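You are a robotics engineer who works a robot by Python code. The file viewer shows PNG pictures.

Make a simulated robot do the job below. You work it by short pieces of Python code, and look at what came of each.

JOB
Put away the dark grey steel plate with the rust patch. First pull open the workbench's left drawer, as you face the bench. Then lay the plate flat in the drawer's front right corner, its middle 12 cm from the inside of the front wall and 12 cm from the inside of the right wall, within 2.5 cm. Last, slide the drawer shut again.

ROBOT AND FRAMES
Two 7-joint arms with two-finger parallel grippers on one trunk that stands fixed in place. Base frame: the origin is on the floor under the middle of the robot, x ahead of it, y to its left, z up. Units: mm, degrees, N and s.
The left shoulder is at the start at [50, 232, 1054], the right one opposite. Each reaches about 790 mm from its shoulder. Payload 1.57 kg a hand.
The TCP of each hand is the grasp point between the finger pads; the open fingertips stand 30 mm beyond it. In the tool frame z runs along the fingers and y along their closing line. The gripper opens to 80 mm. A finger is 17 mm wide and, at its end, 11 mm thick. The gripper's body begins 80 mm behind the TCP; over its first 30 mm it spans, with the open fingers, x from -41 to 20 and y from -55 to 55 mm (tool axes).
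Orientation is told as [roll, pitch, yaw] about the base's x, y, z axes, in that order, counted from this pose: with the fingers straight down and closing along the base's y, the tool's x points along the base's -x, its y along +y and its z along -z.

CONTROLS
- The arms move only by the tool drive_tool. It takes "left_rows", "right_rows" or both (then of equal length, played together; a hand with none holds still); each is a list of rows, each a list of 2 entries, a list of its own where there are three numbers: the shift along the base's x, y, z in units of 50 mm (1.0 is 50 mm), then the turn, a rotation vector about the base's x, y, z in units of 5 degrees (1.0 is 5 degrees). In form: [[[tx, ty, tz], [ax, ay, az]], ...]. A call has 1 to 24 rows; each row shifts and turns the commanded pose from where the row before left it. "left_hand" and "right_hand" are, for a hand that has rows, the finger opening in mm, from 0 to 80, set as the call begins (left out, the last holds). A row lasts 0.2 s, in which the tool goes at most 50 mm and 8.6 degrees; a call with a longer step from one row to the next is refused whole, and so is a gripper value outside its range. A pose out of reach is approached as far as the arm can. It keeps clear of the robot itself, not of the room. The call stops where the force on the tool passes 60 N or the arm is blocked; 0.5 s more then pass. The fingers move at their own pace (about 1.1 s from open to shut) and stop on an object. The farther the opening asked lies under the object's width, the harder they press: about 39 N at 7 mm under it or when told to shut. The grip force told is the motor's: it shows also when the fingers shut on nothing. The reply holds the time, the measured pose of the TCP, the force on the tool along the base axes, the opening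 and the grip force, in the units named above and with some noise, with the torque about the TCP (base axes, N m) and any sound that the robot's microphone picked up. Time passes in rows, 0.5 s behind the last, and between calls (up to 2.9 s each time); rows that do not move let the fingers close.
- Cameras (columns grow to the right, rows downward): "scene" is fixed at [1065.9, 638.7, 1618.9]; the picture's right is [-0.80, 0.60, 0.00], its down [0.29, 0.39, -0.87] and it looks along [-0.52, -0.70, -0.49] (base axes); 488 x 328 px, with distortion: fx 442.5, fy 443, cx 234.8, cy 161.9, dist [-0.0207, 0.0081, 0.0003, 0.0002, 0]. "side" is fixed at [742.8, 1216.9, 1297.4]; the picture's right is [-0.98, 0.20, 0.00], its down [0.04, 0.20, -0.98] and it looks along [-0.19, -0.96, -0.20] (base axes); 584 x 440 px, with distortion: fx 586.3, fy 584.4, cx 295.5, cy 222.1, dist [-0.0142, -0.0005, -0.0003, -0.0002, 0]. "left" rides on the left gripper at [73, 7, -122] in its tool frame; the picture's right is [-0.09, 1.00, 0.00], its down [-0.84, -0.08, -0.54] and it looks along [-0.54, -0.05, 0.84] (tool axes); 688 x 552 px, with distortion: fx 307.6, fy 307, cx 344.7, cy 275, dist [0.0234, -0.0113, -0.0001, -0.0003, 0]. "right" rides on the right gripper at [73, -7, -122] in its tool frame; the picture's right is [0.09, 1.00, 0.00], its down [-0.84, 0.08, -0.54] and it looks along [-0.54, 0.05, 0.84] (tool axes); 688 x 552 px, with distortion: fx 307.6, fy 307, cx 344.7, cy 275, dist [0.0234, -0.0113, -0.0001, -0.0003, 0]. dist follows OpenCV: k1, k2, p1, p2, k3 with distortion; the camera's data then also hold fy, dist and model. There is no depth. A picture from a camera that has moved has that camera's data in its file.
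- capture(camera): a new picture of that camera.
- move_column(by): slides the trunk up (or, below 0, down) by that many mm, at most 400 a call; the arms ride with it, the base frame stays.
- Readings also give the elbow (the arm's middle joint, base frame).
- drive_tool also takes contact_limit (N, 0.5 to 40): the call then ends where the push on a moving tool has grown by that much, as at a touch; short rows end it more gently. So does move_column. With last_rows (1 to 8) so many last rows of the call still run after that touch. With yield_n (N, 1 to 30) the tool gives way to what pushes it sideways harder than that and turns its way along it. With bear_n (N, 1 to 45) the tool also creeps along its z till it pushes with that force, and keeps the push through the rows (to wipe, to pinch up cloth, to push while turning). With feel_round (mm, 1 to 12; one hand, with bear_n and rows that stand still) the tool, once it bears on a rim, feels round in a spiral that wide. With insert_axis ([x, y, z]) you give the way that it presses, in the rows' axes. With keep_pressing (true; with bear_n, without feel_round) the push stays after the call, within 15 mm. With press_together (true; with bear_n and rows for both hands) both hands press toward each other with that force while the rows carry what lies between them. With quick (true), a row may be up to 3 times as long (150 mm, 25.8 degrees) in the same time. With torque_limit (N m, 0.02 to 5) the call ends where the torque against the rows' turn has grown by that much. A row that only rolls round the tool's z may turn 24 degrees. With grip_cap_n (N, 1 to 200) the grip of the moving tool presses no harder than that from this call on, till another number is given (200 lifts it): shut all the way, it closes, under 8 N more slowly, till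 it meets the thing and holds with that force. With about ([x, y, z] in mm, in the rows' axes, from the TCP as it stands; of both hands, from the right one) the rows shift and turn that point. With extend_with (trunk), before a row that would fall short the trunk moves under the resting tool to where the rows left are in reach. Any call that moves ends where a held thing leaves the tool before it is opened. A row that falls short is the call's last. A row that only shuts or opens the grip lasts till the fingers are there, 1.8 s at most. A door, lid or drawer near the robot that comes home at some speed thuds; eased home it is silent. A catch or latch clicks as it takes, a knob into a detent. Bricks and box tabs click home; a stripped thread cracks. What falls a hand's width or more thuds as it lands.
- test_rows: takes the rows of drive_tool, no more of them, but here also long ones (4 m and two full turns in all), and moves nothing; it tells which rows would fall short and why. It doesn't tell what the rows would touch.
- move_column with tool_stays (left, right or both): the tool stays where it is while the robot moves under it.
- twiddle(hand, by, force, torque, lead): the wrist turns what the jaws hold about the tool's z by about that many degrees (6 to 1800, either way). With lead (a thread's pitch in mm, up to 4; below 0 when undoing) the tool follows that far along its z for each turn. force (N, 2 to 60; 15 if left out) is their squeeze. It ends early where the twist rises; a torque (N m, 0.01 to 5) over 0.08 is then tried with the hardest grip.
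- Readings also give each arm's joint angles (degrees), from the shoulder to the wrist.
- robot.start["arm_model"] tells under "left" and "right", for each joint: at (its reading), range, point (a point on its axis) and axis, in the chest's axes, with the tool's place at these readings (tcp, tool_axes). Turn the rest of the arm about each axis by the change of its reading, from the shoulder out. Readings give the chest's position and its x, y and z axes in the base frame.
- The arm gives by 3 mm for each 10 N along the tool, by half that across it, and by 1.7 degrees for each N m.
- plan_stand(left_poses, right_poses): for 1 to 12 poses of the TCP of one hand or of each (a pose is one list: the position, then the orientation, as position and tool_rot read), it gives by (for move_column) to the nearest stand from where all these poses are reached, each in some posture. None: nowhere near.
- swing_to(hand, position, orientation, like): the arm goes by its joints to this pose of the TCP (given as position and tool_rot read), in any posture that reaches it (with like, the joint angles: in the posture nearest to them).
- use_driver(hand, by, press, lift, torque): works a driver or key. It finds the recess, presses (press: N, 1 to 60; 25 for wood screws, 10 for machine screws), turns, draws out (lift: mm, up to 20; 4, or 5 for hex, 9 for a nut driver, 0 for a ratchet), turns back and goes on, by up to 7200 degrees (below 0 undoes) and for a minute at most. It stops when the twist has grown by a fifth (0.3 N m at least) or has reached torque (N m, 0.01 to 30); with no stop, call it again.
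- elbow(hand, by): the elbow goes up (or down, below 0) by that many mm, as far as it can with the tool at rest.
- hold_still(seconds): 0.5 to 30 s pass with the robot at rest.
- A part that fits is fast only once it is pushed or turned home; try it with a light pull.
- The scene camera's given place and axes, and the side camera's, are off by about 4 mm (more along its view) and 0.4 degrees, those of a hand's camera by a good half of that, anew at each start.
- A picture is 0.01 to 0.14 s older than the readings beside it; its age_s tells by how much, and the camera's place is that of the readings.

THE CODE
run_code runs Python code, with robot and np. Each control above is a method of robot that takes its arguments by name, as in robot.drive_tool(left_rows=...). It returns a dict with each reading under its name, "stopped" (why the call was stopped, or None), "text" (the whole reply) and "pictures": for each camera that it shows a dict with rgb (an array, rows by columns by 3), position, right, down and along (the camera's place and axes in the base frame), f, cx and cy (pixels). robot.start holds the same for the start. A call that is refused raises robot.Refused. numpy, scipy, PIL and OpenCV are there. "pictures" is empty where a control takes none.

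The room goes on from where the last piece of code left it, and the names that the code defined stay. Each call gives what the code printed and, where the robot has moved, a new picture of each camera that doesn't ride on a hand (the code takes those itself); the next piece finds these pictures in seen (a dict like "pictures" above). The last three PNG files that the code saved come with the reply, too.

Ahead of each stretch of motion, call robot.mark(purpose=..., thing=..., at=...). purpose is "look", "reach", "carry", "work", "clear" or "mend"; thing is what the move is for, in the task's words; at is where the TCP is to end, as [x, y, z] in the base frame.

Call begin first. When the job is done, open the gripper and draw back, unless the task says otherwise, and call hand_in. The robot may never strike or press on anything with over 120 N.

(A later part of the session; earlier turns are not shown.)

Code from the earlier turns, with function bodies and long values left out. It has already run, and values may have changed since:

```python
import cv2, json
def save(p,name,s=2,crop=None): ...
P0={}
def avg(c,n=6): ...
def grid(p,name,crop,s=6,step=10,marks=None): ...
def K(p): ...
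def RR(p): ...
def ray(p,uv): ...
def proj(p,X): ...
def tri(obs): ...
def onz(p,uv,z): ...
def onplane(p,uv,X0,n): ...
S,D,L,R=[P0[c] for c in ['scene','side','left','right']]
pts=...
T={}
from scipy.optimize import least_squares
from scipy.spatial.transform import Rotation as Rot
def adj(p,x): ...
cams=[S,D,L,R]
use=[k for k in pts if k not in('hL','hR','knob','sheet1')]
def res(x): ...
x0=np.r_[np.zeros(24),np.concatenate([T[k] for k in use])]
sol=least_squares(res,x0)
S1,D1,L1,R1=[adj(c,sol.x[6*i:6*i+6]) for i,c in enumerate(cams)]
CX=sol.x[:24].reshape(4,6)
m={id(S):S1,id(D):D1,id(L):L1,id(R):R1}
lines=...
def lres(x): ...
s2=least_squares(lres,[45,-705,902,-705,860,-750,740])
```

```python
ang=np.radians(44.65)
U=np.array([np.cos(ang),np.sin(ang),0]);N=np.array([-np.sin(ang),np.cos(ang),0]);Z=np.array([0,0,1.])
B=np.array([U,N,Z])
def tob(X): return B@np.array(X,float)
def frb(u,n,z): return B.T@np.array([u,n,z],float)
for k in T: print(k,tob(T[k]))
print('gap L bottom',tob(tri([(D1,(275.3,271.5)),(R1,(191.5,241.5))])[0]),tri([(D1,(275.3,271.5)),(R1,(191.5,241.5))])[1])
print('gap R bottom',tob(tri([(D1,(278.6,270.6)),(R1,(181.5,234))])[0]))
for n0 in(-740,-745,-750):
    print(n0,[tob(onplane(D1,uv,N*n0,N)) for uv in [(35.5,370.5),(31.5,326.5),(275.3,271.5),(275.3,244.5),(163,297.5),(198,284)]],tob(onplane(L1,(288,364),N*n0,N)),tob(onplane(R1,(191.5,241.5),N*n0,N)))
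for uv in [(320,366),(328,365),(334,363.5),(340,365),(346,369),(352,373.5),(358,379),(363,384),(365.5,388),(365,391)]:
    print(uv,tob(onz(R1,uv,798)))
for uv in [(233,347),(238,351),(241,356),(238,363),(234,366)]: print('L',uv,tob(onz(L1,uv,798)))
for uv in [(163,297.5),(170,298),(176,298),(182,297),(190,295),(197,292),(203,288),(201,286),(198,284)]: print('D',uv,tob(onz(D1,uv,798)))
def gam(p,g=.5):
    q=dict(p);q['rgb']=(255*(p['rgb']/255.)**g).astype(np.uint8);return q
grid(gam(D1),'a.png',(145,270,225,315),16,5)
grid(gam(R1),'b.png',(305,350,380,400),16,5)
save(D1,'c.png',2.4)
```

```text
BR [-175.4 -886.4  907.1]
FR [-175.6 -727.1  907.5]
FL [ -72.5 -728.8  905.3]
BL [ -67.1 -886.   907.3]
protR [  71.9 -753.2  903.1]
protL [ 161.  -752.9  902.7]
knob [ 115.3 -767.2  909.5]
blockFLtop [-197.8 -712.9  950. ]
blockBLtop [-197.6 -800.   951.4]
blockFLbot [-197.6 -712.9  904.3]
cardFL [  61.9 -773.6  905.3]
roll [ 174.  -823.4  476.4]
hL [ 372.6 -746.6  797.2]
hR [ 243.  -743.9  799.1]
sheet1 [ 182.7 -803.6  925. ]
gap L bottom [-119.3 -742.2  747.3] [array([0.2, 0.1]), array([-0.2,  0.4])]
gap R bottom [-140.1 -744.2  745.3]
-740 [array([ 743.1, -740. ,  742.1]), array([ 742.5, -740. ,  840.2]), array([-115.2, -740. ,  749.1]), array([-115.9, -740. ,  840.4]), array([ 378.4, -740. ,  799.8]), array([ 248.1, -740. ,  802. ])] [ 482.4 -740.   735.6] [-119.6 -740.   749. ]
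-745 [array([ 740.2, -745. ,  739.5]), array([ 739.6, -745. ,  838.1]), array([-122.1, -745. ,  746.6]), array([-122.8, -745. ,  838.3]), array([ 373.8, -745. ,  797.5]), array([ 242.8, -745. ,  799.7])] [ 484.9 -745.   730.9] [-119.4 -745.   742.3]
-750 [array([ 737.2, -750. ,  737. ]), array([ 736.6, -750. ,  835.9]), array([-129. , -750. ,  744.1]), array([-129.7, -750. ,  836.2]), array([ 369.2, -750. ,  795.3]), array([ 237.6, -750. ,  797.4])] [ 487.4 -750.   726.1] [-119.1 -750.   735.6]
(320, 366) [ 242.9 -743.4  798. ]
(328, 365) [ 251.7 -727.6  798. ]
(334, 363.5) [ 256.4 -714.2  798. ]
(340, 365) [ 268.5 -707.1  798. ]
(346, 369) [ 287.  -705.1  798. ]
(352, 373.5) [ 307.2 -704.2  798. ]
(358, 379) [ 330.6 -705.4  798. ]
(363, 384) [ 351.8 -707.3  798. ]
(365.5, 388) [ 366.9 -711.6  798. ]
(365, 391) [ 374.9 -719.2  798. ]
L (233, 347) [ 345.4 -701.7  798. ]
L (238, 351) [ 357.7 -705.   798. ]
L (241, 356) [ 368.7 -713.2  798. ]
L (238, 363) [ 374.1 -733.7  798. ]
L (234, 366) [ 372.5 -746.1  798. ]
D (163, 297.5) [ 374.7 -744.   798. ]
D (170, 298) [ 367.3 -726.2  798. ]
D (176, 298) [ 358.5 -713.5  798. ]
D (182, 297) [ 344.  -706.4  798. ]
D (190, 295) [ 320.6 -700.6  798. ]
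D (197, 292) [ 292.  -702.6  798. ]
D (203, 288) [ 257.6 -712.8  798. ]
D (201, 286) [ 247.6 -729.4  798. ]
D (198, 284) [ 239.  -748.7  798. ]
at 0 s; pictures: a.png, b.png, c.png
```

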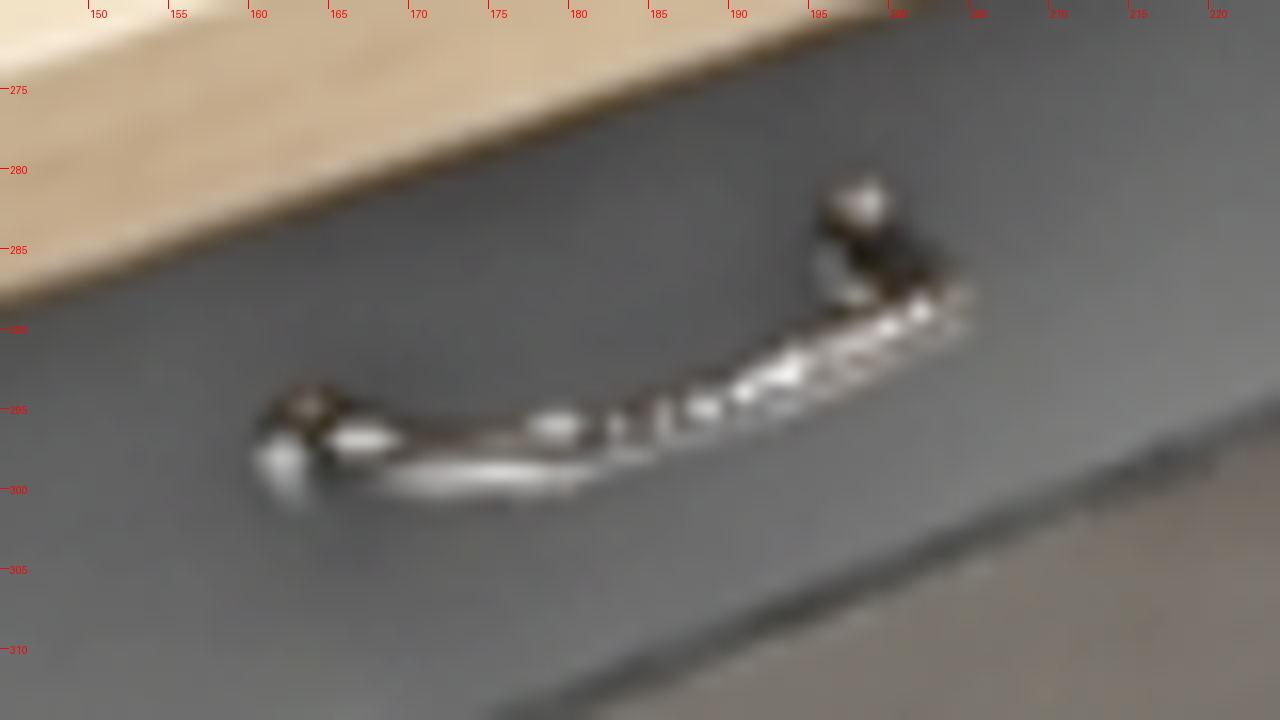

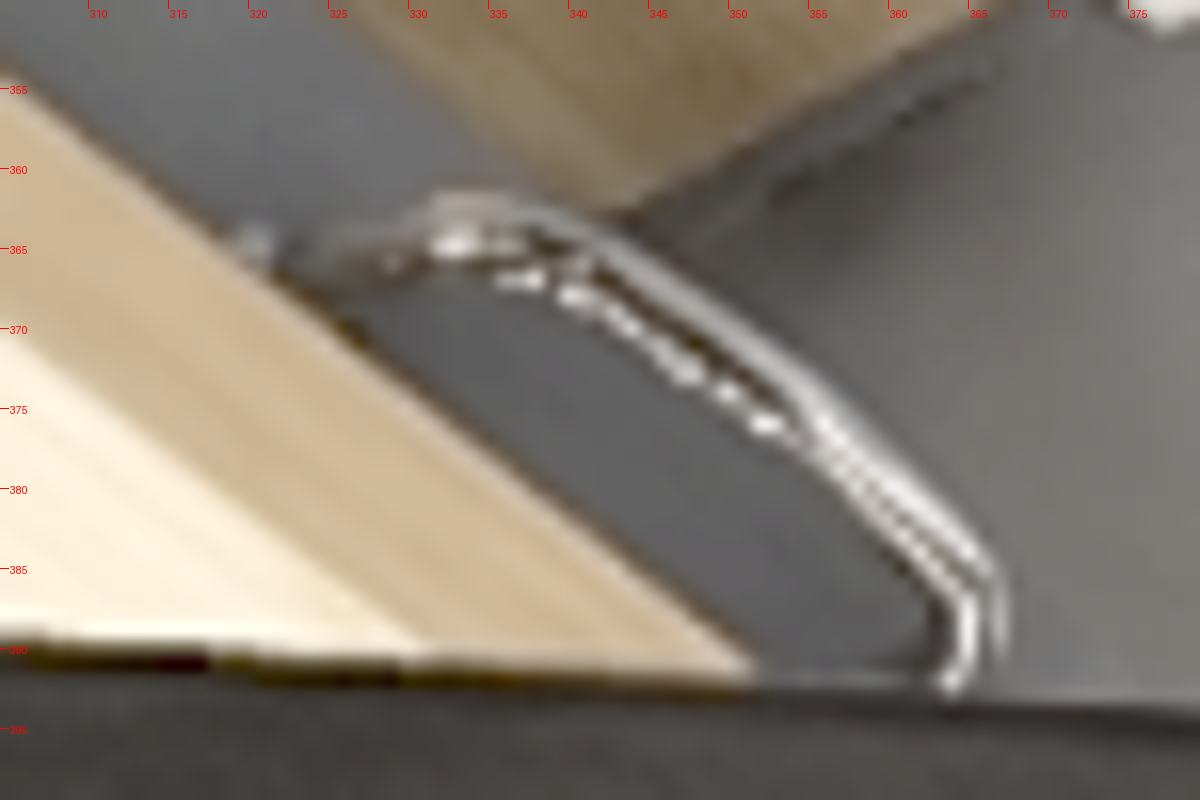

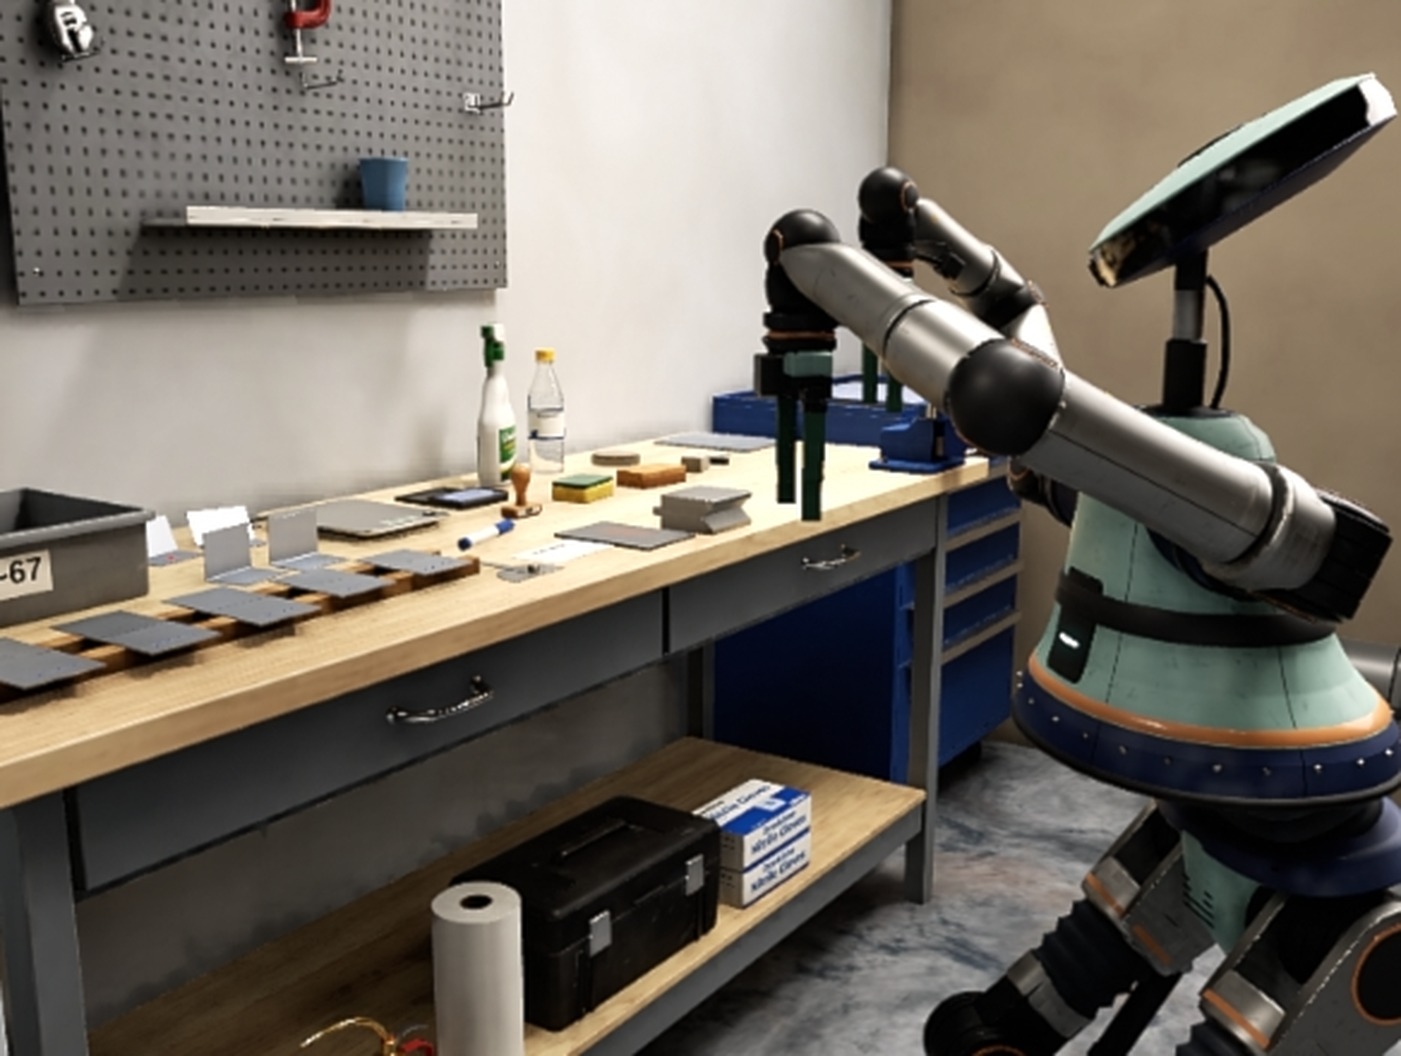

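```python
AM=robot.start['arm_model']
def rotm(a,t):
    a=np.array(a)/np.linalg.norm(a);Kx=np.array([[0,-a[2],a[1]],[a[2],0,-a[0]],[-a[1],a[0],0]])
    return np.eye(3)+np.sin(t)*Kx+(1-np.cos(t))*Kx@Kx
def fk(q,side='right',chest=(0,-1.2,1053.6)):
    m=AM[side];Rm=np.eye(3);t=np.array(chest,float);ps=[];ax=[]
    for i in range(7):
        p=np.array(m['point'][i]);ps.append(Rm@p+t);ax.append(Rm@np.array(m['axis'][i]))
        Ri=rotm(m['axis'][i],np.radians(q[i]-m['at'][i]));t=t+Rm@(p-Ri@p);Rm=Rm@Ri
    return Rm@np.array(m['tcp'])+t,Rm@np.array(m['tool_axes']).T,np.array(ps),np.array(ax)
LIM=np.array(AM['right']['range'])
def ik(p,Rt,q0,side='right',chest=(0,-1.2,1053.6),it=80):
    q=np.array(q0,float)
    for _ in range(it):
        x,Rm,ps,ax=fk(q,side,chest)
        e=np.r_[(p-x)/300,Rot.from_matrix(Rt@Rm.T).as_rotvec()]
        if np.linalg.norm(e)<1e-3: return q,True
        J=np.vstack([np.cross(ax,x-ps).T/300,ax.T])
        for _2 in range(2):
            dq=np.degrees(J.T@np.linalg.solve(J@J.T+1e-3*np.eye(6),e))
            blk=((q<=LIM[:,0])&(dq<0))|((q>=LIM[:,1])&(dq>0))
            if not blk.any(): break
            J[:,blk]=0
        dq*=min(1,20/np.abs(dq).max());q=np.clip(q+dq,LIM[:,0],LIM[:,1])
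    return q,False
R0=np.diag([-1.,1,-1])
def rpy2R(r): return Rot.from_euler('xyz',r,degrees=True).as_matrix()@R0
def R2rpy(M): return Rot.from_matrix(M@R0.T).as_euler('xyz',degrees=True)
def att(yaw,pitch,up=1):
    # yaw 0: fingers toward the bench (-n); + toward +u. pitch: down. up=1: tool y upward (camera on the left)
    a,b=np.radians([yaw,pitch]);f=-N*np.cos(a)+U*np.sin(a)
    z=f*np.cos(b)-Z*np.sin(b);y=up*(f*np.sin(b)+Z*np.cos(b));return np.array([np.cross(y,z),y,z]).T
rng=np.random.default_rng(0)
def sols(p,Rt,dz=0,n=30,side='right'):
    out=[]
    for i in range(n):
        q,ok=ik(p,Rt,rng.uniform(LIM[:,0],LIM[:,1]),side,(0,-1.2,1053.6+dz),50)
        if ok: out.append((np.min(np.minimum(q-LIM[:,0],LIM[:,1]-q)),q,fk(q,side,(0,-1.2,1053.6+dz))[2][3]))
    return sorted(out,key=lambda a:-a[0])
for up in(1,-1):
  for yaw in (15,30,45):
    for n_ in(-690,-360):
        s=sols(frb(300,n_,800),att(yaw,15,up),0,20)
        print(up,yaw,n_,len(s),[(round(a[0]),a[1].round(),a[2].round()) for a in s[:1]])
```

```text
1 15 -690 8 [(27, array([ 40.,   8., -27.,  62., 137.,  54., -20.]), array([ 252., -266.,  841.]))]
1 15 -360 6 [(11, array([ 17.,  -8., -55.,  93., -66., -94., 161.]), array([ 144., -176.,  780.]))]
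1 30 -690 8 [(21, array([ 31.,  -2.,   2.,  71., -31., -31., 118.]), array([ 220., -222.,  813.]))]
1 30 -360 14 [(19, array([  6.,  -4., -49., 105., -63., -74., 151.]), array([  95., -198.,  764.]))]
1 45 -690 15 [(31, array([ 38.,  29., -36.,  73.,  -6., -27., 141.]), array([ 223., -366.,  855.]))]
1 45 -360 10 [(30, array([  8.,   9., -50., 114., 132.,  65., -34.]), array([ 102., -262.,  764.]))]
-1 15 -690 8 [(43, array([ 52.,  20., -59.,  62., -24., -64.,  -3.]), array([ 278., -320.,  887.]))]
-1 15 -360 7 [(16, array([ 18.,  -7., -56.,  93., -64., -95., -18.]), array([ 149., -179.,  781.]))]
-1 30 -690 12 [(57, array([ 60.,  34., -78.,  71., -13., -51.,   5.]), array([ 273., -380.,  928.]))]
-1 30 -360 12 [(19, array([ 10.,  -1., -52., 105., 119.,  78., 153.]), array([ 112., -212.,  766.]))]
-1 45 -690 7 [(56, array([ 42.,  33., -47.,  73., -10., -28., -26.]), array([ 230., -383.,  874.]))]
-1 45 -360 7 [(27, array([ 39.,  22., -82., 114., -33., -88.,  -7.]), array([ 228., -327.,  838.]))]
at 0 s; pictures: none, as the robot has not moved
```

```python
def att2(yaw,pitch,up=1):
    a,b=np.radians([yaw,pitch]);y=up*(-N*np.sin(b)+Z*np.cos(b));z=(-N*np.cos(b)-Z*np.sin(b))*np.cos(a)+U*np.sin(a)
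    return np.array([np.cross(y,z),y,z]).T
def ike(p,Rt,ez,dz=0,n=8,q0=None):
    ch=(0,-1.2,1053.6+dz);out=[]
    def f(q):
        x,Rm,ps,ax=fk(q,'right',ch)
        return np.r_[(p-x),300*Rot.from_matrix(Rt@Rm.T).as_rotvec(),0.05*(ps[3][2]-ez)]
    starts=[q0] if q0 is not None else [np.r_[50,60,-60,80,a,b,c] for a,b in [(-30,-60),(120,60),(-120,60)] for c in (-100,100)]
    for s in starts:
        r=least_squares(f,np.clip(s,LIM[:,0]+.1,LIM[:,1]-.1),bounds=(LIM[:,0],LIM[:,1]),max_nfev=60)
        if np.linalg.norm(r.fun[:6])<2 and not any(np.abs(r.x-o[0]).max()<5 for o in out): out.append((r.x,tob(fk(r.x,'right',ch)[2][3])))
    return out
for up in(1,-1):
    print('UP',up)
    for name,p,Rt in [('grasp',frb(295,-692,804),att2(35,30,up)),('pulled',frb(295,-360,804),att2(35,30,up)),('drag',frb(-122,-745,935),att(0,50,up)),('pinch',frb(-122,-655,905),att(0,0,up)),('prepinch',frb(-122,-600,905),att(0,0,up)),('place',frb(20,-540,850),att(0,45,up)),('place2',frb(20,-490,800),att(0,55,up))]:
        for ez in (940,1020):
            print(name,ez,[(a.round(),b.round()) for a,b in ike(p,Rt,ez)])
```

```text
940.])), (array([  65.,    6.,   58.,   98.,  141.,   93., -124.]), array([  29., -424.,  940.])), (array([ 159.,   94., -147.,   98.,   57.,  -76.,  142.]), array([-327., -419., 1037.])), (array([ 159.,   94., -147.,   98., -123.,   76.,  -38.]), array([-327., -419., 1037.]))]
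drag 1020 [(array([ -4.,  82.,  19.,  98.,  54., -80., 139.]), array([-322., -421., 1020.])), (array([  82.,   -2.,   75.,   98.,  125.,   79., -138.]), array([  72., -415., 1020.])), (array([ 153.,   94., -142.,   98.,   57.,  -76.,  142.]), array([-327., -419., 1041.])), (array([ 158.,   94., -147.,   98., -123.,   76.,  -38.]), array([-327., -419., 1038.]))]
pinch 940 [(array([ 118.,  110., -147.,  129.,  -32.,  -74., -162.]), array([-376., -352.,  998.])), (array([-37.,  46.,  25., 129., -34., -59., 172.]), array([-356., -282.,  884.])), (array([-47.,  59.,  26., 129., 146.,  67.,   5.]), array([-375., -317.,  940.])), (array([ 118.,  109., -147.,  129.,  148.,   74.,   18.]), array([-376., -352.,  998.]))]
pinch 1020 [(array([ 107.,  105., -140.,  129.,  -31.,  -77., -157.]), array([-371., -366., 1020.])), (array([-37.,  46.,  25., 129., -34., -59., 172.]), array([-356., -283.,  884.])), (array([-66.,  72.,  35., 129., 148.,  76.,  20.]), array([-374., -358., 1007.])), (array([ 107.,  105., -140.,  129.,  149.,   77.,   23.]), array([-371., -366., 1020.]))]
prepinch 940 [(array([ 110.,  111., -147.,  139.,  -38.,  -83., -162.]), array([-385., -338., 1005.])), (array([-44.,  40.,  24., 139., -40., -62., 172.]), array([-366., -243.,  884.])), (array([-53.,  54.,  25., 139., 140.,  72.,   5.]), array([-387., -288.,  940.])), (array([ 110.,  111., -147.,  139.,  142.,   83.,   18.]), array([-385., -339., 1005.]))]
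prepinch 1020 [(array([ 103.,  108., -142.,  139.,  -37.,  -85., -158.]), array([-381., -351., 1020.])), (array([-44.,  41.,  25., 139., -40., -62., 172.]), array([-367., -244.,  885.])), (array([-66.,  66.,  30., 139., 142.,  81.,  16.]), array([-387., -330.,  993.])), (array([ 103.,  108., -142.,  139.,  143.,   85.,   22.]), array([-381., -351., 1020.]))]
place 940 [(array([  42.,   70.,  -52.,  137.,   30., -106., -172.]), array([-258., -455.,  976.])), (array([  20.,   57.,  -24.,  137.,   18., -113.,  172.]), array([-247., -425.,  903.])), (array([  9.,  17.,   1., 137., 164., 114., -54.]), array([-142., -308.,  779.])), (array([  28.,   64.,  -36.,  137., -155.,  109.,    1.]), array([-255., -442.,  940.]))]
place 1020 [(array([  69.,   74.,  -81.,  137.,   35., -101., -164.]), array([-255., -466., 1020.])), (array([  20.,   57.,  -24.,  137.,   19., -112.,  172.]), array([-247., -425.,  903.])), (array([  9.,  17.,   1., 137., 164., 114., -54.]), array([-142., -308.,  779.])), (array([  69.,   74.,  -81.,  137., -145.,  101.,   16.]), array([-255., -466., 1020.]))]
place2 940 [(array([  29.,   65.,  -45.,  139.,   31., -107., -169.]), array([-254., -443.,  940.])), (array([   2.,    8.,    1.,  139.,  -18., -115.,  124.]), array([-135., -251.,  763.])), (array([  2.,   8.,   1., 139., 162., 115., -56.]), array([-135., -251.,  763.])), (array([  29.,   65.,  -45.,  139., -149.,  107.,   11.]), array([-254., -443.,  940.]))]
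place2 1020 [(array([  73.,   71.,  -94.,  139.,   40.,  -97., -155.]), array([-243., -471., 1020.])), (array([   2.,    8.,    1.,  139.,  -18., -115.,  124.]), array([-136., -252.,  763.])), (array([  2.,   8.,   1., 139., 162., 115., -56.]), array([-136., -252.,  763.])), (array([  74.,   71.,  -94.,  139., -140.,   97.,   25.]), array([-243., -471., 1020.]))]
UP -1
grasp 940 [(array([ 60.,  39., -74.,  75.,   6., -41.,   3.]), array([ -98., -472.,  940.]))]
grasp 1020 [(array([  84.,   38., -113.,   75.,    8.,  -39.,   33.]), array([ -74., -489., 1020.]))]
pulled 940 [(array([  68.,   18., -103.,  115.,   -1., -103.,   34.]), array([   7., -437.,  940.])), (array([  49.,   19.,  -85.,  115.,  164.,  100., -165.]), array([ -31., -408.,  867.])), (array([ 24.,  12., -62., 115., 147.,  90., 172.]), array([ -69., -324.,  792.])), (array([  87.,   10., -122.,  115., -164.,  100., -125.]), array([  54., -431., 1026.]))]
pulled 1020 [(array([  85.,   11., -120.,  115.,   15., -101.,   53.]), array([  51., -433., 1020.])), (array([  49.,   19.,  -85.,  115.,  164.,  100., -165.]), array([ -31., -408.,  868.])), (array([ 24.,  12., -62., 115., 147.,  90., 172.]), array([ -69., -324.,  792.])), (array([  87.,   10., -122.,  115., -164.,  100., -125.]), array([  55., -431., 1027.]))]
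drag 940 [(array([ 16.,  64.,  17.,  98.,  38., -94., -54.]), array([-278., -429.,  940.])), (array([ 159.,   94., -147.,   98.,   57.,  -76.,  -38.]), array([-327., -419., 1037.])), (array([ 65.,   6.,  58.,  98., 141.,  93.,  56.]), array([  28., -424.,  940.])), (array([ 159.,   94., -147.,   98., -123.,   76.,  142.]), array([-327., -419., 1037.]))]
drag 1020 [(array([ -4.,  82.,  19.,  98.,  54., -80., -41.]), array([-322., -421., 1020.])), (array([ 158.,   94., -147.,   98.,   57.,  -76.,  -38.]), array([-327., -419., 1038.])), (array([ 123.,   92., -114.,   98.,   59.,  -74.,  -37.]), array([-329., -418., 1050.])), (array([ 82.,  -2.,  75.,  98., 125.,  79.,  42.]), array([  72., -415., 1020.])), (array([ 158.,   94., -147.,   98., -123.,   76.,  142.]), array([-327., -419., 1038.]))]
pinch 940 [(array([ 118.,  110., -147.,  129.,  -32.,  -74.,   18.]), array([-376., -352.,  998.])), (array([ 118.,  110., -147.,  129.,  148.,   74., -162.]), array([-376., -352.,  998.])), (array([-37.,  46.,  25., 129., 146.,  59., 172.]), array([-356., -282.,  884.]))]
pinch 1020 [(array([ 107.,  105., -140.,  129.,  -31.,  -77.,   23.]), array([-371., -366., 1020.])), (array([ 107.,  105., -140.,  129.,  149.,   77., -157.]), array([-371., -366., 1020.])), (array([-37.,  46.,  25., 129., 146.,  59., 172.]), array([-356., -283.,  884.]))]
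prepinch 940 [(array([-53.,  54.,  25., 139., -40., -72.,   5.]), array([-387., -288.,  940.])), (array([ 110.,  112., -147.,  139.,  -38.,  -83.,   18.]), array([-385., -338., 1004.])), (array([ 110.,  112., -147.,  139.,  142.,   83., -162.]), array([-385., -338., 1005.])), (array([-44.,  40.,  25., 139., 140.,  62., 172.]), array([-366., -243.,  884.]))]
prepinch 1020 [(array([-66.,  66.,  30., 139., -38., -81.,  16.]), array([-387., -330.,  993.])), (array([ 103.,  108., -142.,  139.,  -37.,  -85.,   22.]), array([-381., -351., 1020.])), (array([ 103.,  108., -142.,  139.,  143.,   85., -158.]), array([-381., -351., 1020.])), (array([-44.,  41.,  25., 139., 140.,  62., 172.]), array([-367., -244.,  885.]))]
place 940 [(array([  28.,   64.,  -36.,  137.,   25., -109.,    1.]), array([-255., -442.,  940.])), (array([  9.,  17.,   1., 137., 164., 114., 126.]), array([-142., -308.,  779.])), (array([  42.,   70.,  -52.,  137., -150.,  106., -172.]), array([-258., -455.,  976.])), (array([  20.,   57.,  -24.,  137., -161.,  113.,  172.]), array([-247., -425.,  903.]))]
place 1020 [(array([  69.,   74.,  -81.,  137.,   35., -101.,   16.]), array([-255., -466., 1020.])), (array([  9.,  17.,   1., 137., 164., 114., 126.]), array([-142., -308.,  779.])), (array([  69.,   74.,  -81.,  137., -145.,  101., -164.]), array([-255., -466., 1020.])), (array([  20.,   57.,  -24.,  137., -161.,  112.,  172.]), array([-247., -425.,  903.]))]
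place2 940 [(array([  29.,   65.,  -45.,  139.,   31., -107.,   11.]), array([-254., -443.,  940.])), (array([  2.,   8.,   1., 139., 162., 115., 124.]), array([-135., -251.,  763.])), (array([  29.,   65.,  -45.,  139., -149.,  107., -169.]), array([-254., -443.,  940.])), (array([  10.,   49.,  -21.,  139., -162.,  115.,  172.]), array([-243., -394.,  862.]))]
place2 1020 [(array([ 73.,  71., -94., 139.,  40., -97.,  25.]), array([-243., -471., 1020.])), (array([  2.,   8.,   1., 139., 162., 115., 124.]), array([-136., -252.,  763.])), (array([  73.,   71.,  -94.,  139., -140.,   97., -155.]), array([-243., -471., 1020.])), (array([  10.,   49.,  -21.,  139., -162.,  115.,  172.]), array([-243., -394.,  862.]))]
at 0 s; pictures: none, as the robot has not moved
```

```python
q0=np.array(robot.start['right_joint angles'])
Rg=att2(30,28,-1)
H=frb(300,-703.5,798)
pg=H-Rg[:,2]*10
ppre=pg-Rg[:,2]*90
print(tob(pg),tob(ppre),R2rpy(Rg))
for ez in (1010,1060,1100):
    s=ike(ppre,Rg,ez,q0=[84,30,-115,95,8,-55,38]);print(ez,s)
qp=ike(ppre,Rg,1040,q0=[84,30,-115,95,8,-55,38])[0][0]
for t in np.linspace(0,1,11):
    q=q0+(qp-q0)*t;x,Rm,ps,_=fk(q)
    a=fk(q0)[0];d=(ppre-a)/np.linalg.norm(ppre-a);dev=np.linalg.norm(np.cross(x-a,d))
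    print(round(t,1),x,tob(x),'dir',tob(Rm[:,2]).round(2).tolist(),'wr',ps[5],'el',ps[3],round(dev))
def rows_between(p0,Ra,p1,Rb,n=None,vmax=45,wmax=8):
    rv=np.degrees(Rot.from_matrix(Rb@Ra.T).as_rotvec())
    if n is None: n=int(max(1,np.ceil(np.linalg.norm(p1-p0)/vmax),np.ceil(np.linalg.norm(rv)/wmax)))
    return [[((p1-p0)/n/50).tolist(),(rv/n/5).tolist()]]*n
p0=np.array(robot.start['right_position']);Ra=rpy2R(robot.start['right_tool_rot'])
rows=rows_between(p0,Ra,ppre,Rg)
print(len(rows))
rows+=rows_between(ppre,Rg,pg,Rg,1)+rows_between(pg,Rg,pg+N*350,Rg,5)
r=robot.test_rows(right_rows=rows);print(r)
```

```text
[ 295.  -695.9  802.1] [ 250.  -627.   838.7] [-65.3 -13.6  71.7]
1010 [(array([  79.1,   48.1, -100.4,  100.2,    7.8,  -62.2,   22. ]), array([-126.2, -493. , 1010. ]))]
1060 [(array([  94.3,   44.1, -121.3,  100.2,   10.9,  -60.3,   35.1]), array([-104.7, -495.3, 1060. ]))]
1100 [(array([ 104.5,   37.8, -136.6,  100.2,   13.3,  -58.2,   46.7]), array([ -79. , -488.4, 1100. ]))]
0.0 [ 225.1 -345.  1139.4] [ -82.3 -403.6 1139.4] dir [0.0, -0.0, -1.0] wr [ 224.8 -345.  1349.3] el [  11.5 -478.2 1213.8] 0
0.1 [ 273.2 -322.1 1121.1] [ -32.  -421.1 1121.1] dir [0.38, 0.18, -0.91] wr [ 243.5 -405.3 1311.6] el [  11.  -499.6 1174.8] 21
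0.2 [ 327.2 -303.7 1121.8] [  19.3 -446.  1121.8] dir [0.69, 0.29, -0.67] wr [ 267.2 -448.4 1261.6] el [  19.7 -515.3 1135.4] 55
0.3 [ 385.6 -296.  1128.5] [  66.3 -481.6 1128.5] dir [0.88, 0.29, -0.36] wr [ 296.6 -470.2 1204.9] el [  37.3 -524.8 1098.2] 93
0.4 [ 447.3 -296.5 1126.8] [ 109.8 -525.3 1126.8] dir [0.98, 0.19, -0.1] wr [ 330.  -469.5 1147.3] el [  62.6 -528.  1065.6] 127
0.5 [ 509.  -296.7 1106.2] [ 153.5 -568.8 1106.2] dir [1.0, 0.03, 0.06] wr [ 363.7 -447.9 1093.8] el [  94.  -524.8 1039.6] 147
0.6 [ 564.5 -289.1 1064.1] [ 198.5 -602.4 1064.1] dir [0.98, -0.16, 0.08] wr [ 393.6 -409.8 1047.1] el [ 129.5 -515.8 1021.8] 147
0.7 [ 606.2 -272.9 1004.8] [ 239.5 -620.1 1004.8] dir [0.94, -0.34, -0.02] wr [ 415.9 -361.6 1008. ] el [ 166.8 -501.3 1013. ] 125
0.8 [ 628.1 -256.3  938.1] [ 266.7 -623.8  938.1] dir [0.86, -0.48, -0.18] wr [ 428.8 -310.8  975.4] el [ 203.5 -482.2 1013.4] 88
0.9 [ 630.4 -252.3  877.6] [ 271.1 -622.5  877.6] dir [0.71, -0.62, -0.33] wr [ 432.8 -264.7  947.8] el [ 237.5 -459.2 1022.7] 43
1.0 [ 618.5 -270.4  838.7] [ 250.  -627.   838.7] dir [0.5, -0.76, -0.41] wr [ 431. -230.  924.] el [ 266.9 -433.1 1040. ] 0
12
{'stopped': None, 'text': 'right hand would fall short: row 12, 13, 14, 15, 16, 17, 18 (row 12: joint 1, 2 at its end (1 is at the shoulder); short by 17.0 mm and 3.0 degrees; another posture of the arm reaches the last pose; with extend_with the robot looks for a place from which the rows are in reach)', 'right hand would fall short': 'row 12, 13, 14, 15, 16, 17, 18 (row 12: joint 1, 2 at its end (1 is at the shoulder); short by 17.0 mm and 3.0 degrees; another posture of the arm reaches the last pose; with extend_with the robot looks for a place from which the rows are in reach)', 'pictures': {}}
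at 0 s; pictures: scene, side
```

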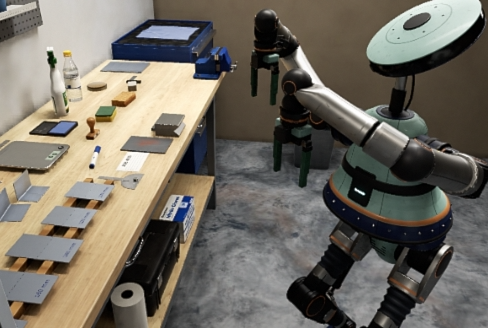

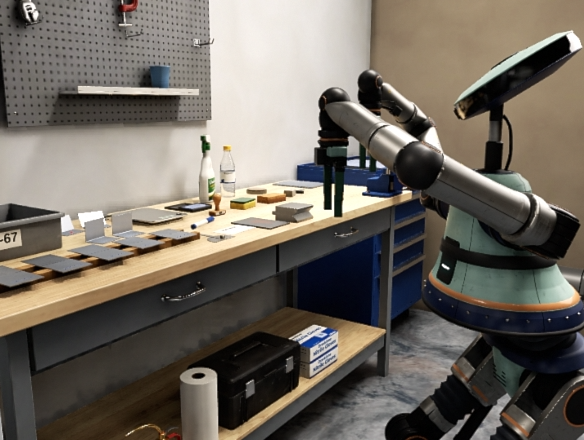

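```python
ppre=pg-Rg[:,2]*105
qp=ike(ppre,Rg,1040,q0=[84,30,-115,95,8,-55,38])[0][0]
hp=np.array([[0,52,30],[0,-52,30],[20,55,-80],[20,-55,-80],[-41,55,-80],[-41,-55,-80],[100,30,-110],[100,-30,-110]])
mn=0
for t in np.linspace(0,1,41):
    x,Rm,ps,_=fk(q0+(qp-q0)*t);W=np.array([tob(x+Rm@h) for h in hp]);W=W[W[:,2]<960]
    if len(W): mn=min(mn,W[:,1].min())
print('closest n',mn,qp)
def show(r):
    global cur,pc,Rc
    cur=r;pc=np.array(r['right_position']);Rc=rpy2R(r['right_tool_rot'])
    print('\n'.join(l for l in r['text'].split('\n') if not l.startswith('left_') and not l.startswith('chest axes')))
    print('stopped',r['stopped'],'| bench pos',tob(pc),'force',tob(r['right_force']),'elbow',tob(r['right_elbow']),'dir',tob(Rc[:,2]).round(3).tolist())
if mn>-675:
    robot.mark(purpose='reach',thing="left drawer's handle",at=pg.tolist())
    r=robot.swing_to(hand='right',position=ppre.tolist(),orientation=R2rpy(Rg).tolist(),like=qp.tolist());show(r)
    R2=avg('right',3);save(R2,'a.png',2)
```

```text
closest n -662.9168443073158 [  88.4   47.9 -112.   104.1    9.6  -63.8   28.9]
time_s: 4.6
right_position: [605.5, -268.5, 844.7]
right_tool_rot: [-65.1, -13.8, 71.8]
right_force: [0.6, -0.1, 0.1]
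right_moment: [-0.01, -0.03, -0.02]
right_gripper_width: 79.8
right_grip_force: 0.2
right_joint angles: [84.9, 48.9, -107.4, 104.1, 9.1, -63.7, 26.0]
right_elbow: [258.2, -441.3, 1033.9]
trunk travel left (down, up): [-223.0, 220.0]
chest position: [-0.3, -1.2, 1053.7]
stopped None | bench pos [ 242.1 -616.5  844.7] force [ 0.4 -0.5  0.1] elbow [-126.4 -495.4 1033.9] dir [0.503, -0.761, -0.409]
at 5 s; pictures: scene, side, a.png
```

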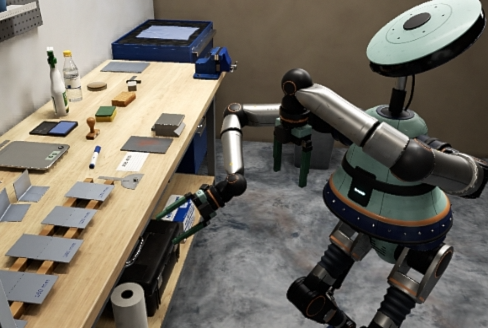

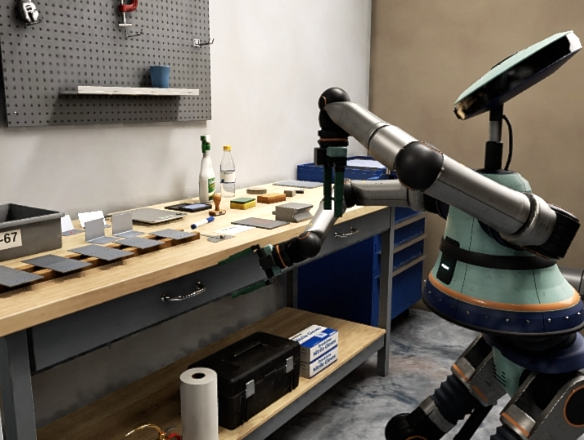

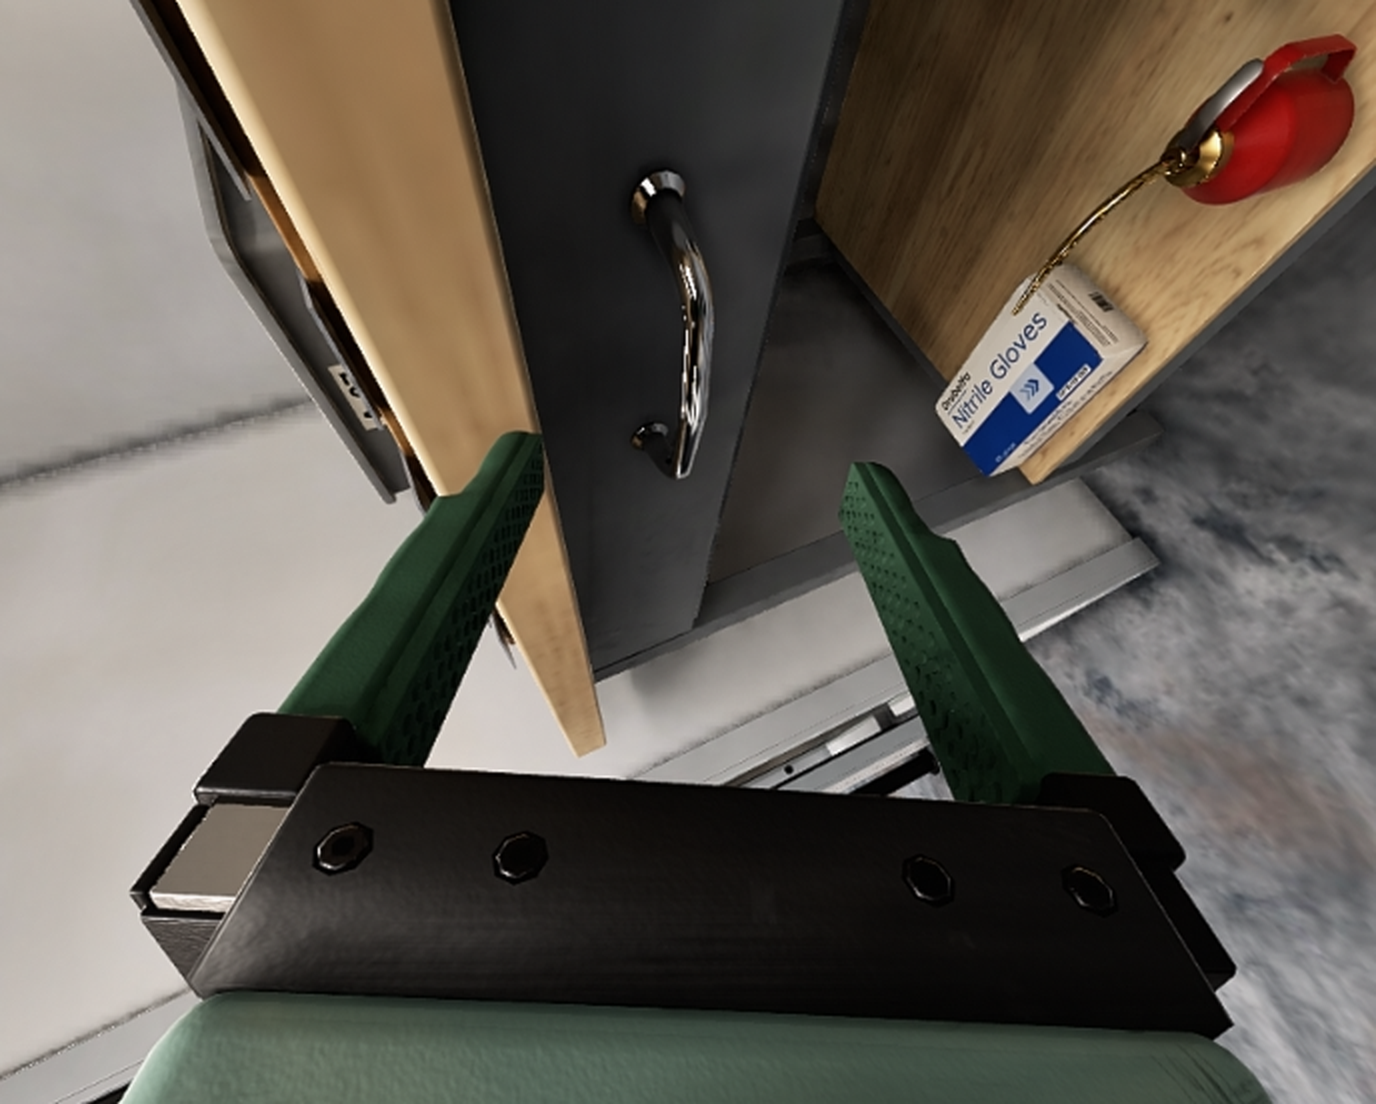

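```python
for k,o in {'hR':[(R2,(328.5,98.5)),(D1,(198.3,285.3)),(R1,(320,366))],'hL':[(R2,(325,218.5)),(D1,(163,297.5)),(L1,(234,366))]}.items():
    X,e=tri(o);print(k,tob(X),e)
for uv in [(342,125),(348,150),(349,170),(348,190),(346,210),(343,230)]: print(uv,tob(onz(R2,uv,798)))
mk=proj(R2,[frb(243,-744,798),frb(373,-744,798),frb(308,-703.5,798),frb(280,-705,798),frb(340,-705,798),frb(200,-688,863),frb(400,-688,863),frb(300,-744,744),frb(740,-744,744)])
grid(gam(R2,.7),'a.png',(180,0,480,380),3,20,mk)
rows=rows_between(pc,Rc,pg,Rg,3)+rows_between(pg,Rg,pg+N*400,Rg,16)
print(robot.test_rows(right_rows=rows)['text'])
```

```text
hR [ 246.2 -741.5  797.1] [array([-1.7, -6.4]), array([-0.2,  0.1]), array([1.6, 0.1])]
hL [ 374.9 -740.9  798.7] [array([-2.9, -3.2]), array([ 0.8, -0. ]), array([ 2.4, -0.6])]
(342, 125) [ 251.4 -715.2  798. ]
(348, 150) [ 262.1 -704.   798. ]
(349, 170) [ 275.5 -699.6  798. ]
(348, 190) [ 293.3 -697.5  798. ]
(346, 210) [ 315.6 -696.6  798. ]
(343, 230) [ 344.2 -697.2  798. ]
every row is in reach
at 5 s; pictures: scene, side, a.png
```

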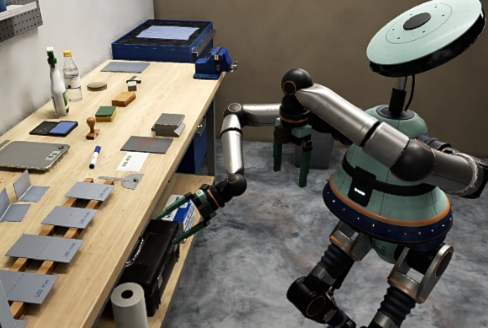

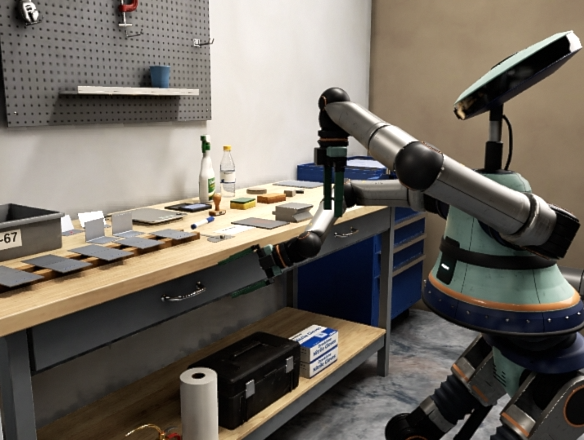

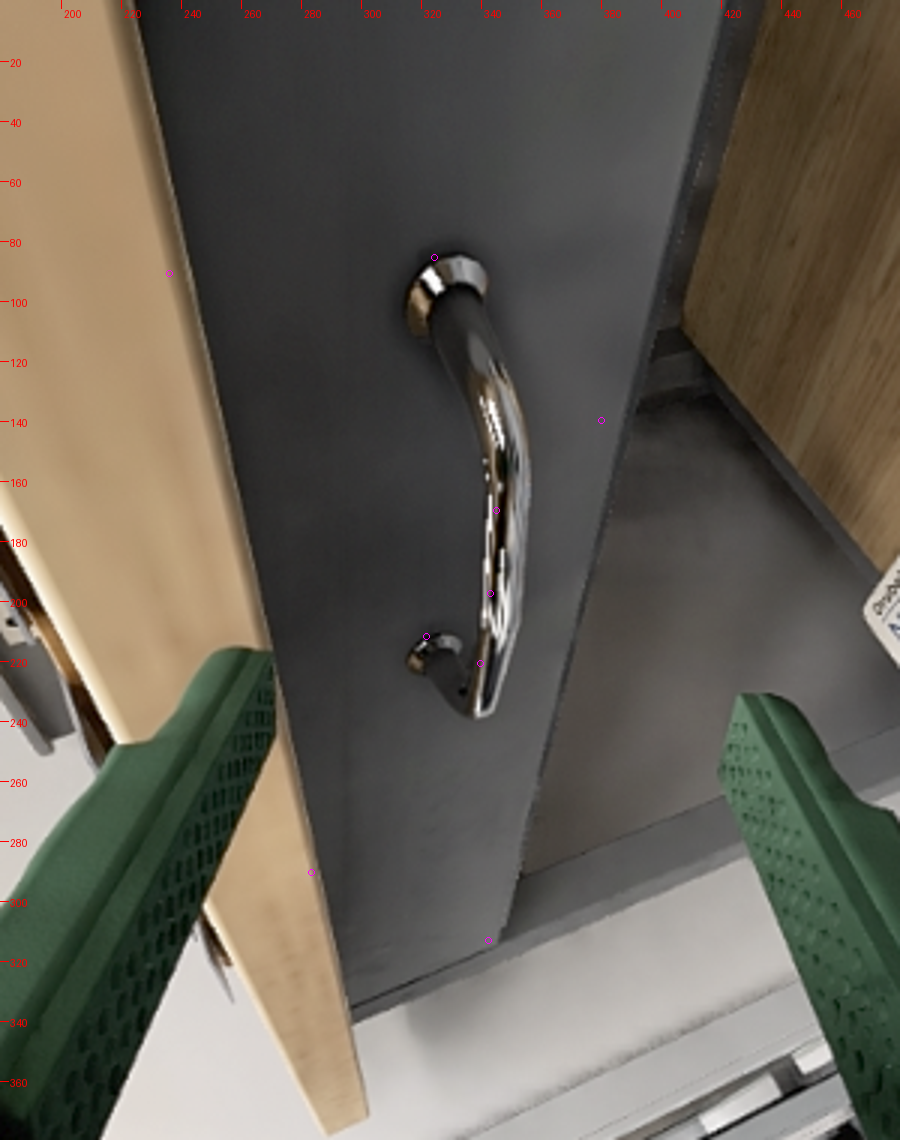

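```python
from scipy.interpolate import PchipInterpolator
def rows_from(ps,Rs):
    return [[((ps[i+1]-ps[i])/50).tolist(),(np.degrees(Rot.from_matrix(Rs[i+1]@Rs[i].T).as_rotvec())/5).tolist()] for i in range(len(ps)-1)]
def ease(n):
    t=np.linspace(0,1,n+1);return 0.35*t+0.65*(3*t**2-2*t**3)
def line(p0,Ra,p1,Rb,n):
    rv=Rot.from_matrix(Rb@Ra.T).as_rotvec();s=ease(n)
    return rows_from([p0+(p1-p0)*t for t in s],[Rot.from_rotvec(rv*t).as_matrix()@Ra for t in s])
STILL=[[0,0,0],[0,0,0]]
H=frb(305,-699,797);pg=H-Rg[:,2]*8
robot.mark(purpose='reach',thing="left drawer's handle",at=pg.tolist())
r=robot.drive_tool(right_rows=line(pc,Rc,pg,Rg,7),right_hand=30);show(r)
if r['stopped'] is None and np.linalg.norm(r['right_force'])<4:
    r=robot.drive_tool(right_rows=[STILL],right_hand=0);show(r)
R3=avg('right',2);save(R3,'a.png',1.5)
```

```text
time_s: 6.4
right_position: [700.6, -279.9, 800.0]
right_tool_rot: [-65.3, -13.6, 71.7]
right_force: [0.2, 0.1, 0.0]
right_moment: [0.01, 0.02, -0.02]
right_gripper_width: 30.2
right_grip_force: 0.1
right_joint angles: [80.0, 34.9, -107.4, 72.0, 9.4, -46.0, 26.4]
right_elbow: [295.8, -382.9, 1001.1]
right joints allow a turn about the tool's z of: [230.0, -230.0]
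trunk travel left (down, up): [-223.0, 220.0]
chest position: [0.4, -0.6, 1053.0]
stopped None | bench pos [ 301.7 -691.5  800. ] force [ 0.2 -0.1  0. ] elbow [ -58.7 -480.3 1001.1] dir [0.501, -0.764, -0.406]
time_s: 7.2
right_position: [700.9, -282.2, 802.5]
right_tool_rot: [-65.5, -13.1, 71.9]
right_force: [2.0, -2.2, 4.2]
right_mean force: [1.17, -0.71, 1.93]
right_moment: [-0.31, 0.19, 0.18]
right_gripper_width: 11.1
right_grip_force: 39.1
right_joint angles: [80.3, 35.0, -107.5, 72.0, 9.7, -45.9, 25.8]
right_elbow: [298.1, -385.1, 1004.6]
right joints allow a turn about the tool's z of: [230.0, -230.0]
trunk travel left (down, up): [-223.0, 220.0]
chest position: [0.2, -0.5, 1053.1]
stopped None | bench pos [ 300.3 -693.3  802.5] force [-0.1 -3.   4.2] elbow [ -58.6 -483.5 1004.6] dir [0.5, -0.766, -0.404]
at 7 s; pictures: scene, side, a.png
```

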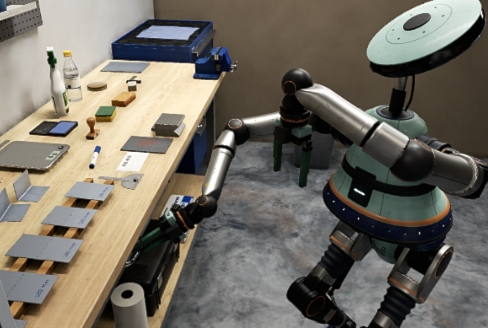

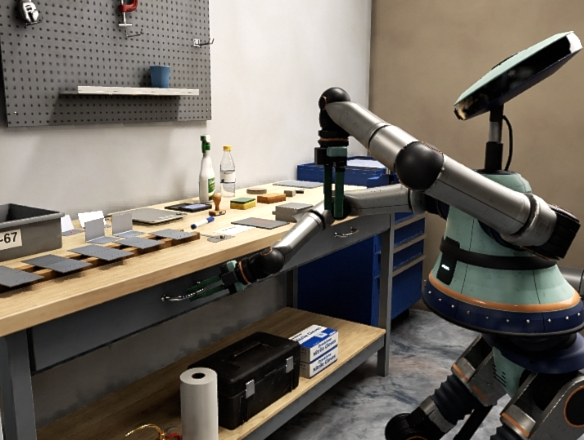

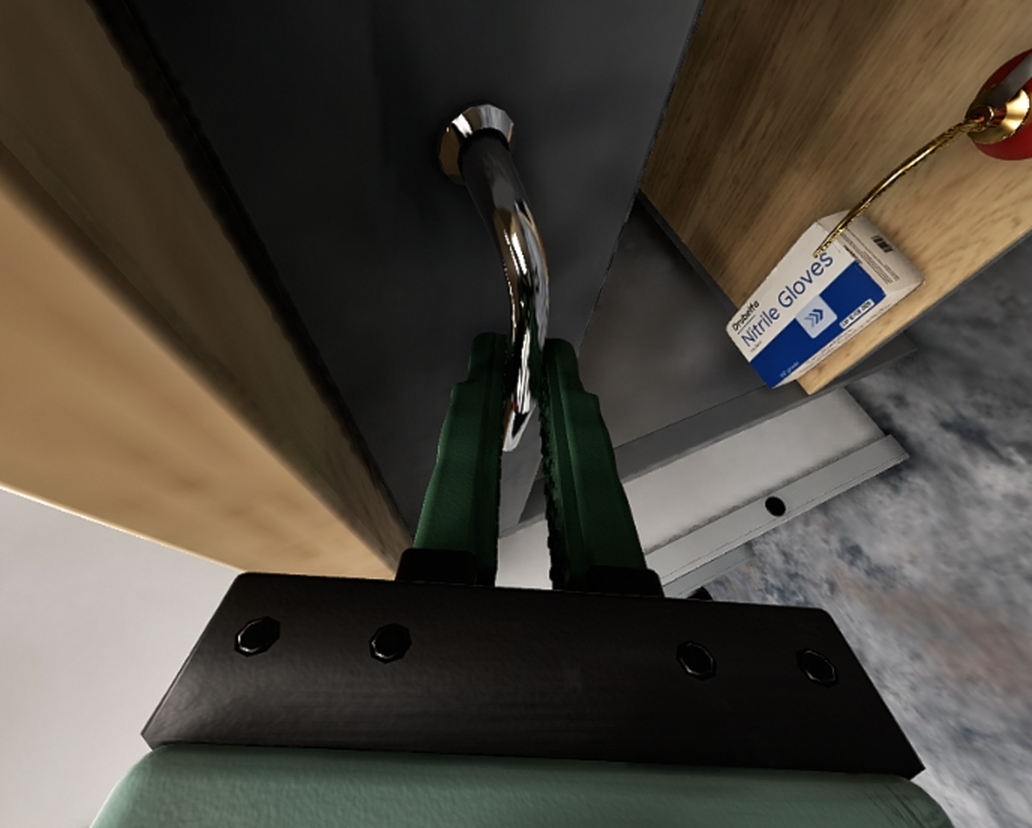

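```python
def sim(rows,r=None,verbose=True,every=1):
    r=r or cur;q=np.array(r['right_joint angles']);ch=r['chest position'];p,Rm,_,_=fk(q,'right',ch);out=[]
    for i,row in enumerate(rows):
        for k in range(3):
            p=p+np.array(row[0])*50/3;Rm=Rot.from_rotvec(np.radians(np.array(row[1])*5/3)).as_matrix()@Rm
            q,ok=ik(p,Rm,q,'right',ch)
        ps=fk(q,'right',ch)[2];out.append((ok,q,tob(ps[3]),tob(ps[5]),tob(p)))
        if verbose and (i%every==0 or i==len(rows)-1): print(i,ok,q.round(),'el',tob(ps[3]).round(),'wr',tob(ps[5]).round(),'tcp',tob(p).round())
    return out
p_closed=pc.copy()
rows=line(pc,Rc,pc+N*250,Rc,14)
o=sim(rows,every=3)
if min(a[2][2] for a in o)>935:
    robot.mark(purpose='work',thing="workbench's left drawer",at=(pc+N*250).tolist())
    r=robot.drive_tool(right_rows=rows,yield_n=10);show(r)
```

```text
0 True [  80.   35. -107.   74.    9.  -48.   26.] el [ -61. -484. 1005.] wr [ 196. -523.  887.] tcp [ 302. -684.  802.]
3 True [  80.   36. -107.   85.    8.  -57.   28.] el [ -64. -485. 1004.] wr [ 196. -475.  887.] tcp [ 302. -635.  802.]
6 True [  79.   34. -107.   96.    6.  -70.   31.] el [ -56. -482.  999.] wr [ 196. -407.  887.] tcp [ 302. -568.  802.]
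9 True [  77.   29. -107.  104.    6.  -83.   33.] el [ -34. -473.  989.] wr [ 196. -339.  887.] tcp [ 302. -500.  802.]
12 True [  76.   25. -107.  107.    6.  -92.   34.] el [ -12. -462.  979.] wr [ 196. -291.  887.] tcp [ 302. -451.  802.]
13 True [  75.   24. -107.  108.    6.  -93.   35.] el [  -8. -460.  977.] wr [ 196. -282.  887.] tcp [ 302. -443.  802.]
time_s: 10.4
right_position: [524.9, -105.4, 803.2]
right_tool_rot: [-65.6, -12.6, 71.6]
right_force: [-1.4, -6.5, 6.4]
right_moment: [-0.44, 0.19, 0.12]
right_gripper_width: 11.0
right_grip_force: 39.0
right_joint angles: [72.7, 24.4, -104.1, 108.0, 3.6, -94.0, 31.6]
right_elbow: [310.2, -334.5, 965.3]
right joints allow a turn about the tool's z of: [200.0, -240.0]
trunk travel left (down, up): [-223.0, 220.0]
chest position: [-0.0, -0.8, 1053.0]
stopped None | bench pos [ 299.3 -443.9  803.2] force [-5.6 -3.6  6.4] elbow [ -14.4 -456.   965.3] dir [0.493, -0.771, -0.403]
at 10 s; pictures: scene, side
```

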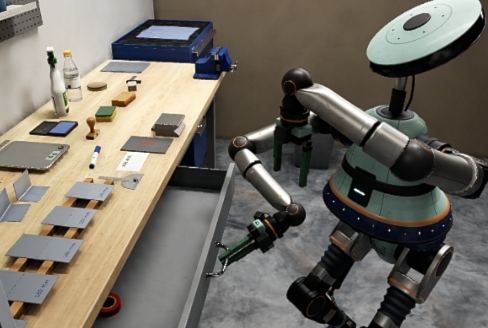

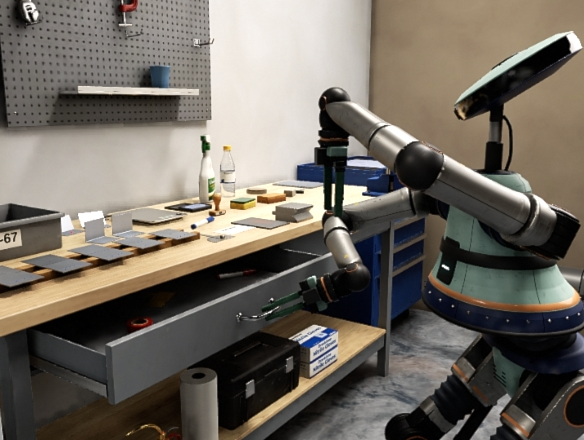

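```python
def fixed(n=5): return adj(avg('scene',n),CX[0]),adj(avg('side',n),CX[1])
S4,D4=fixed()
grid(gam(S4,.7),'a.png',(140,145,260,235),11,5)
grid(gam(D4,.55),'b.png',(200,225,360,315),9,10)
grid(gam(D4,.55),'c.png',(10,290,190,410),8,10)
```

```text
at 10 s; pictures: a.png, b.png, c.png
```

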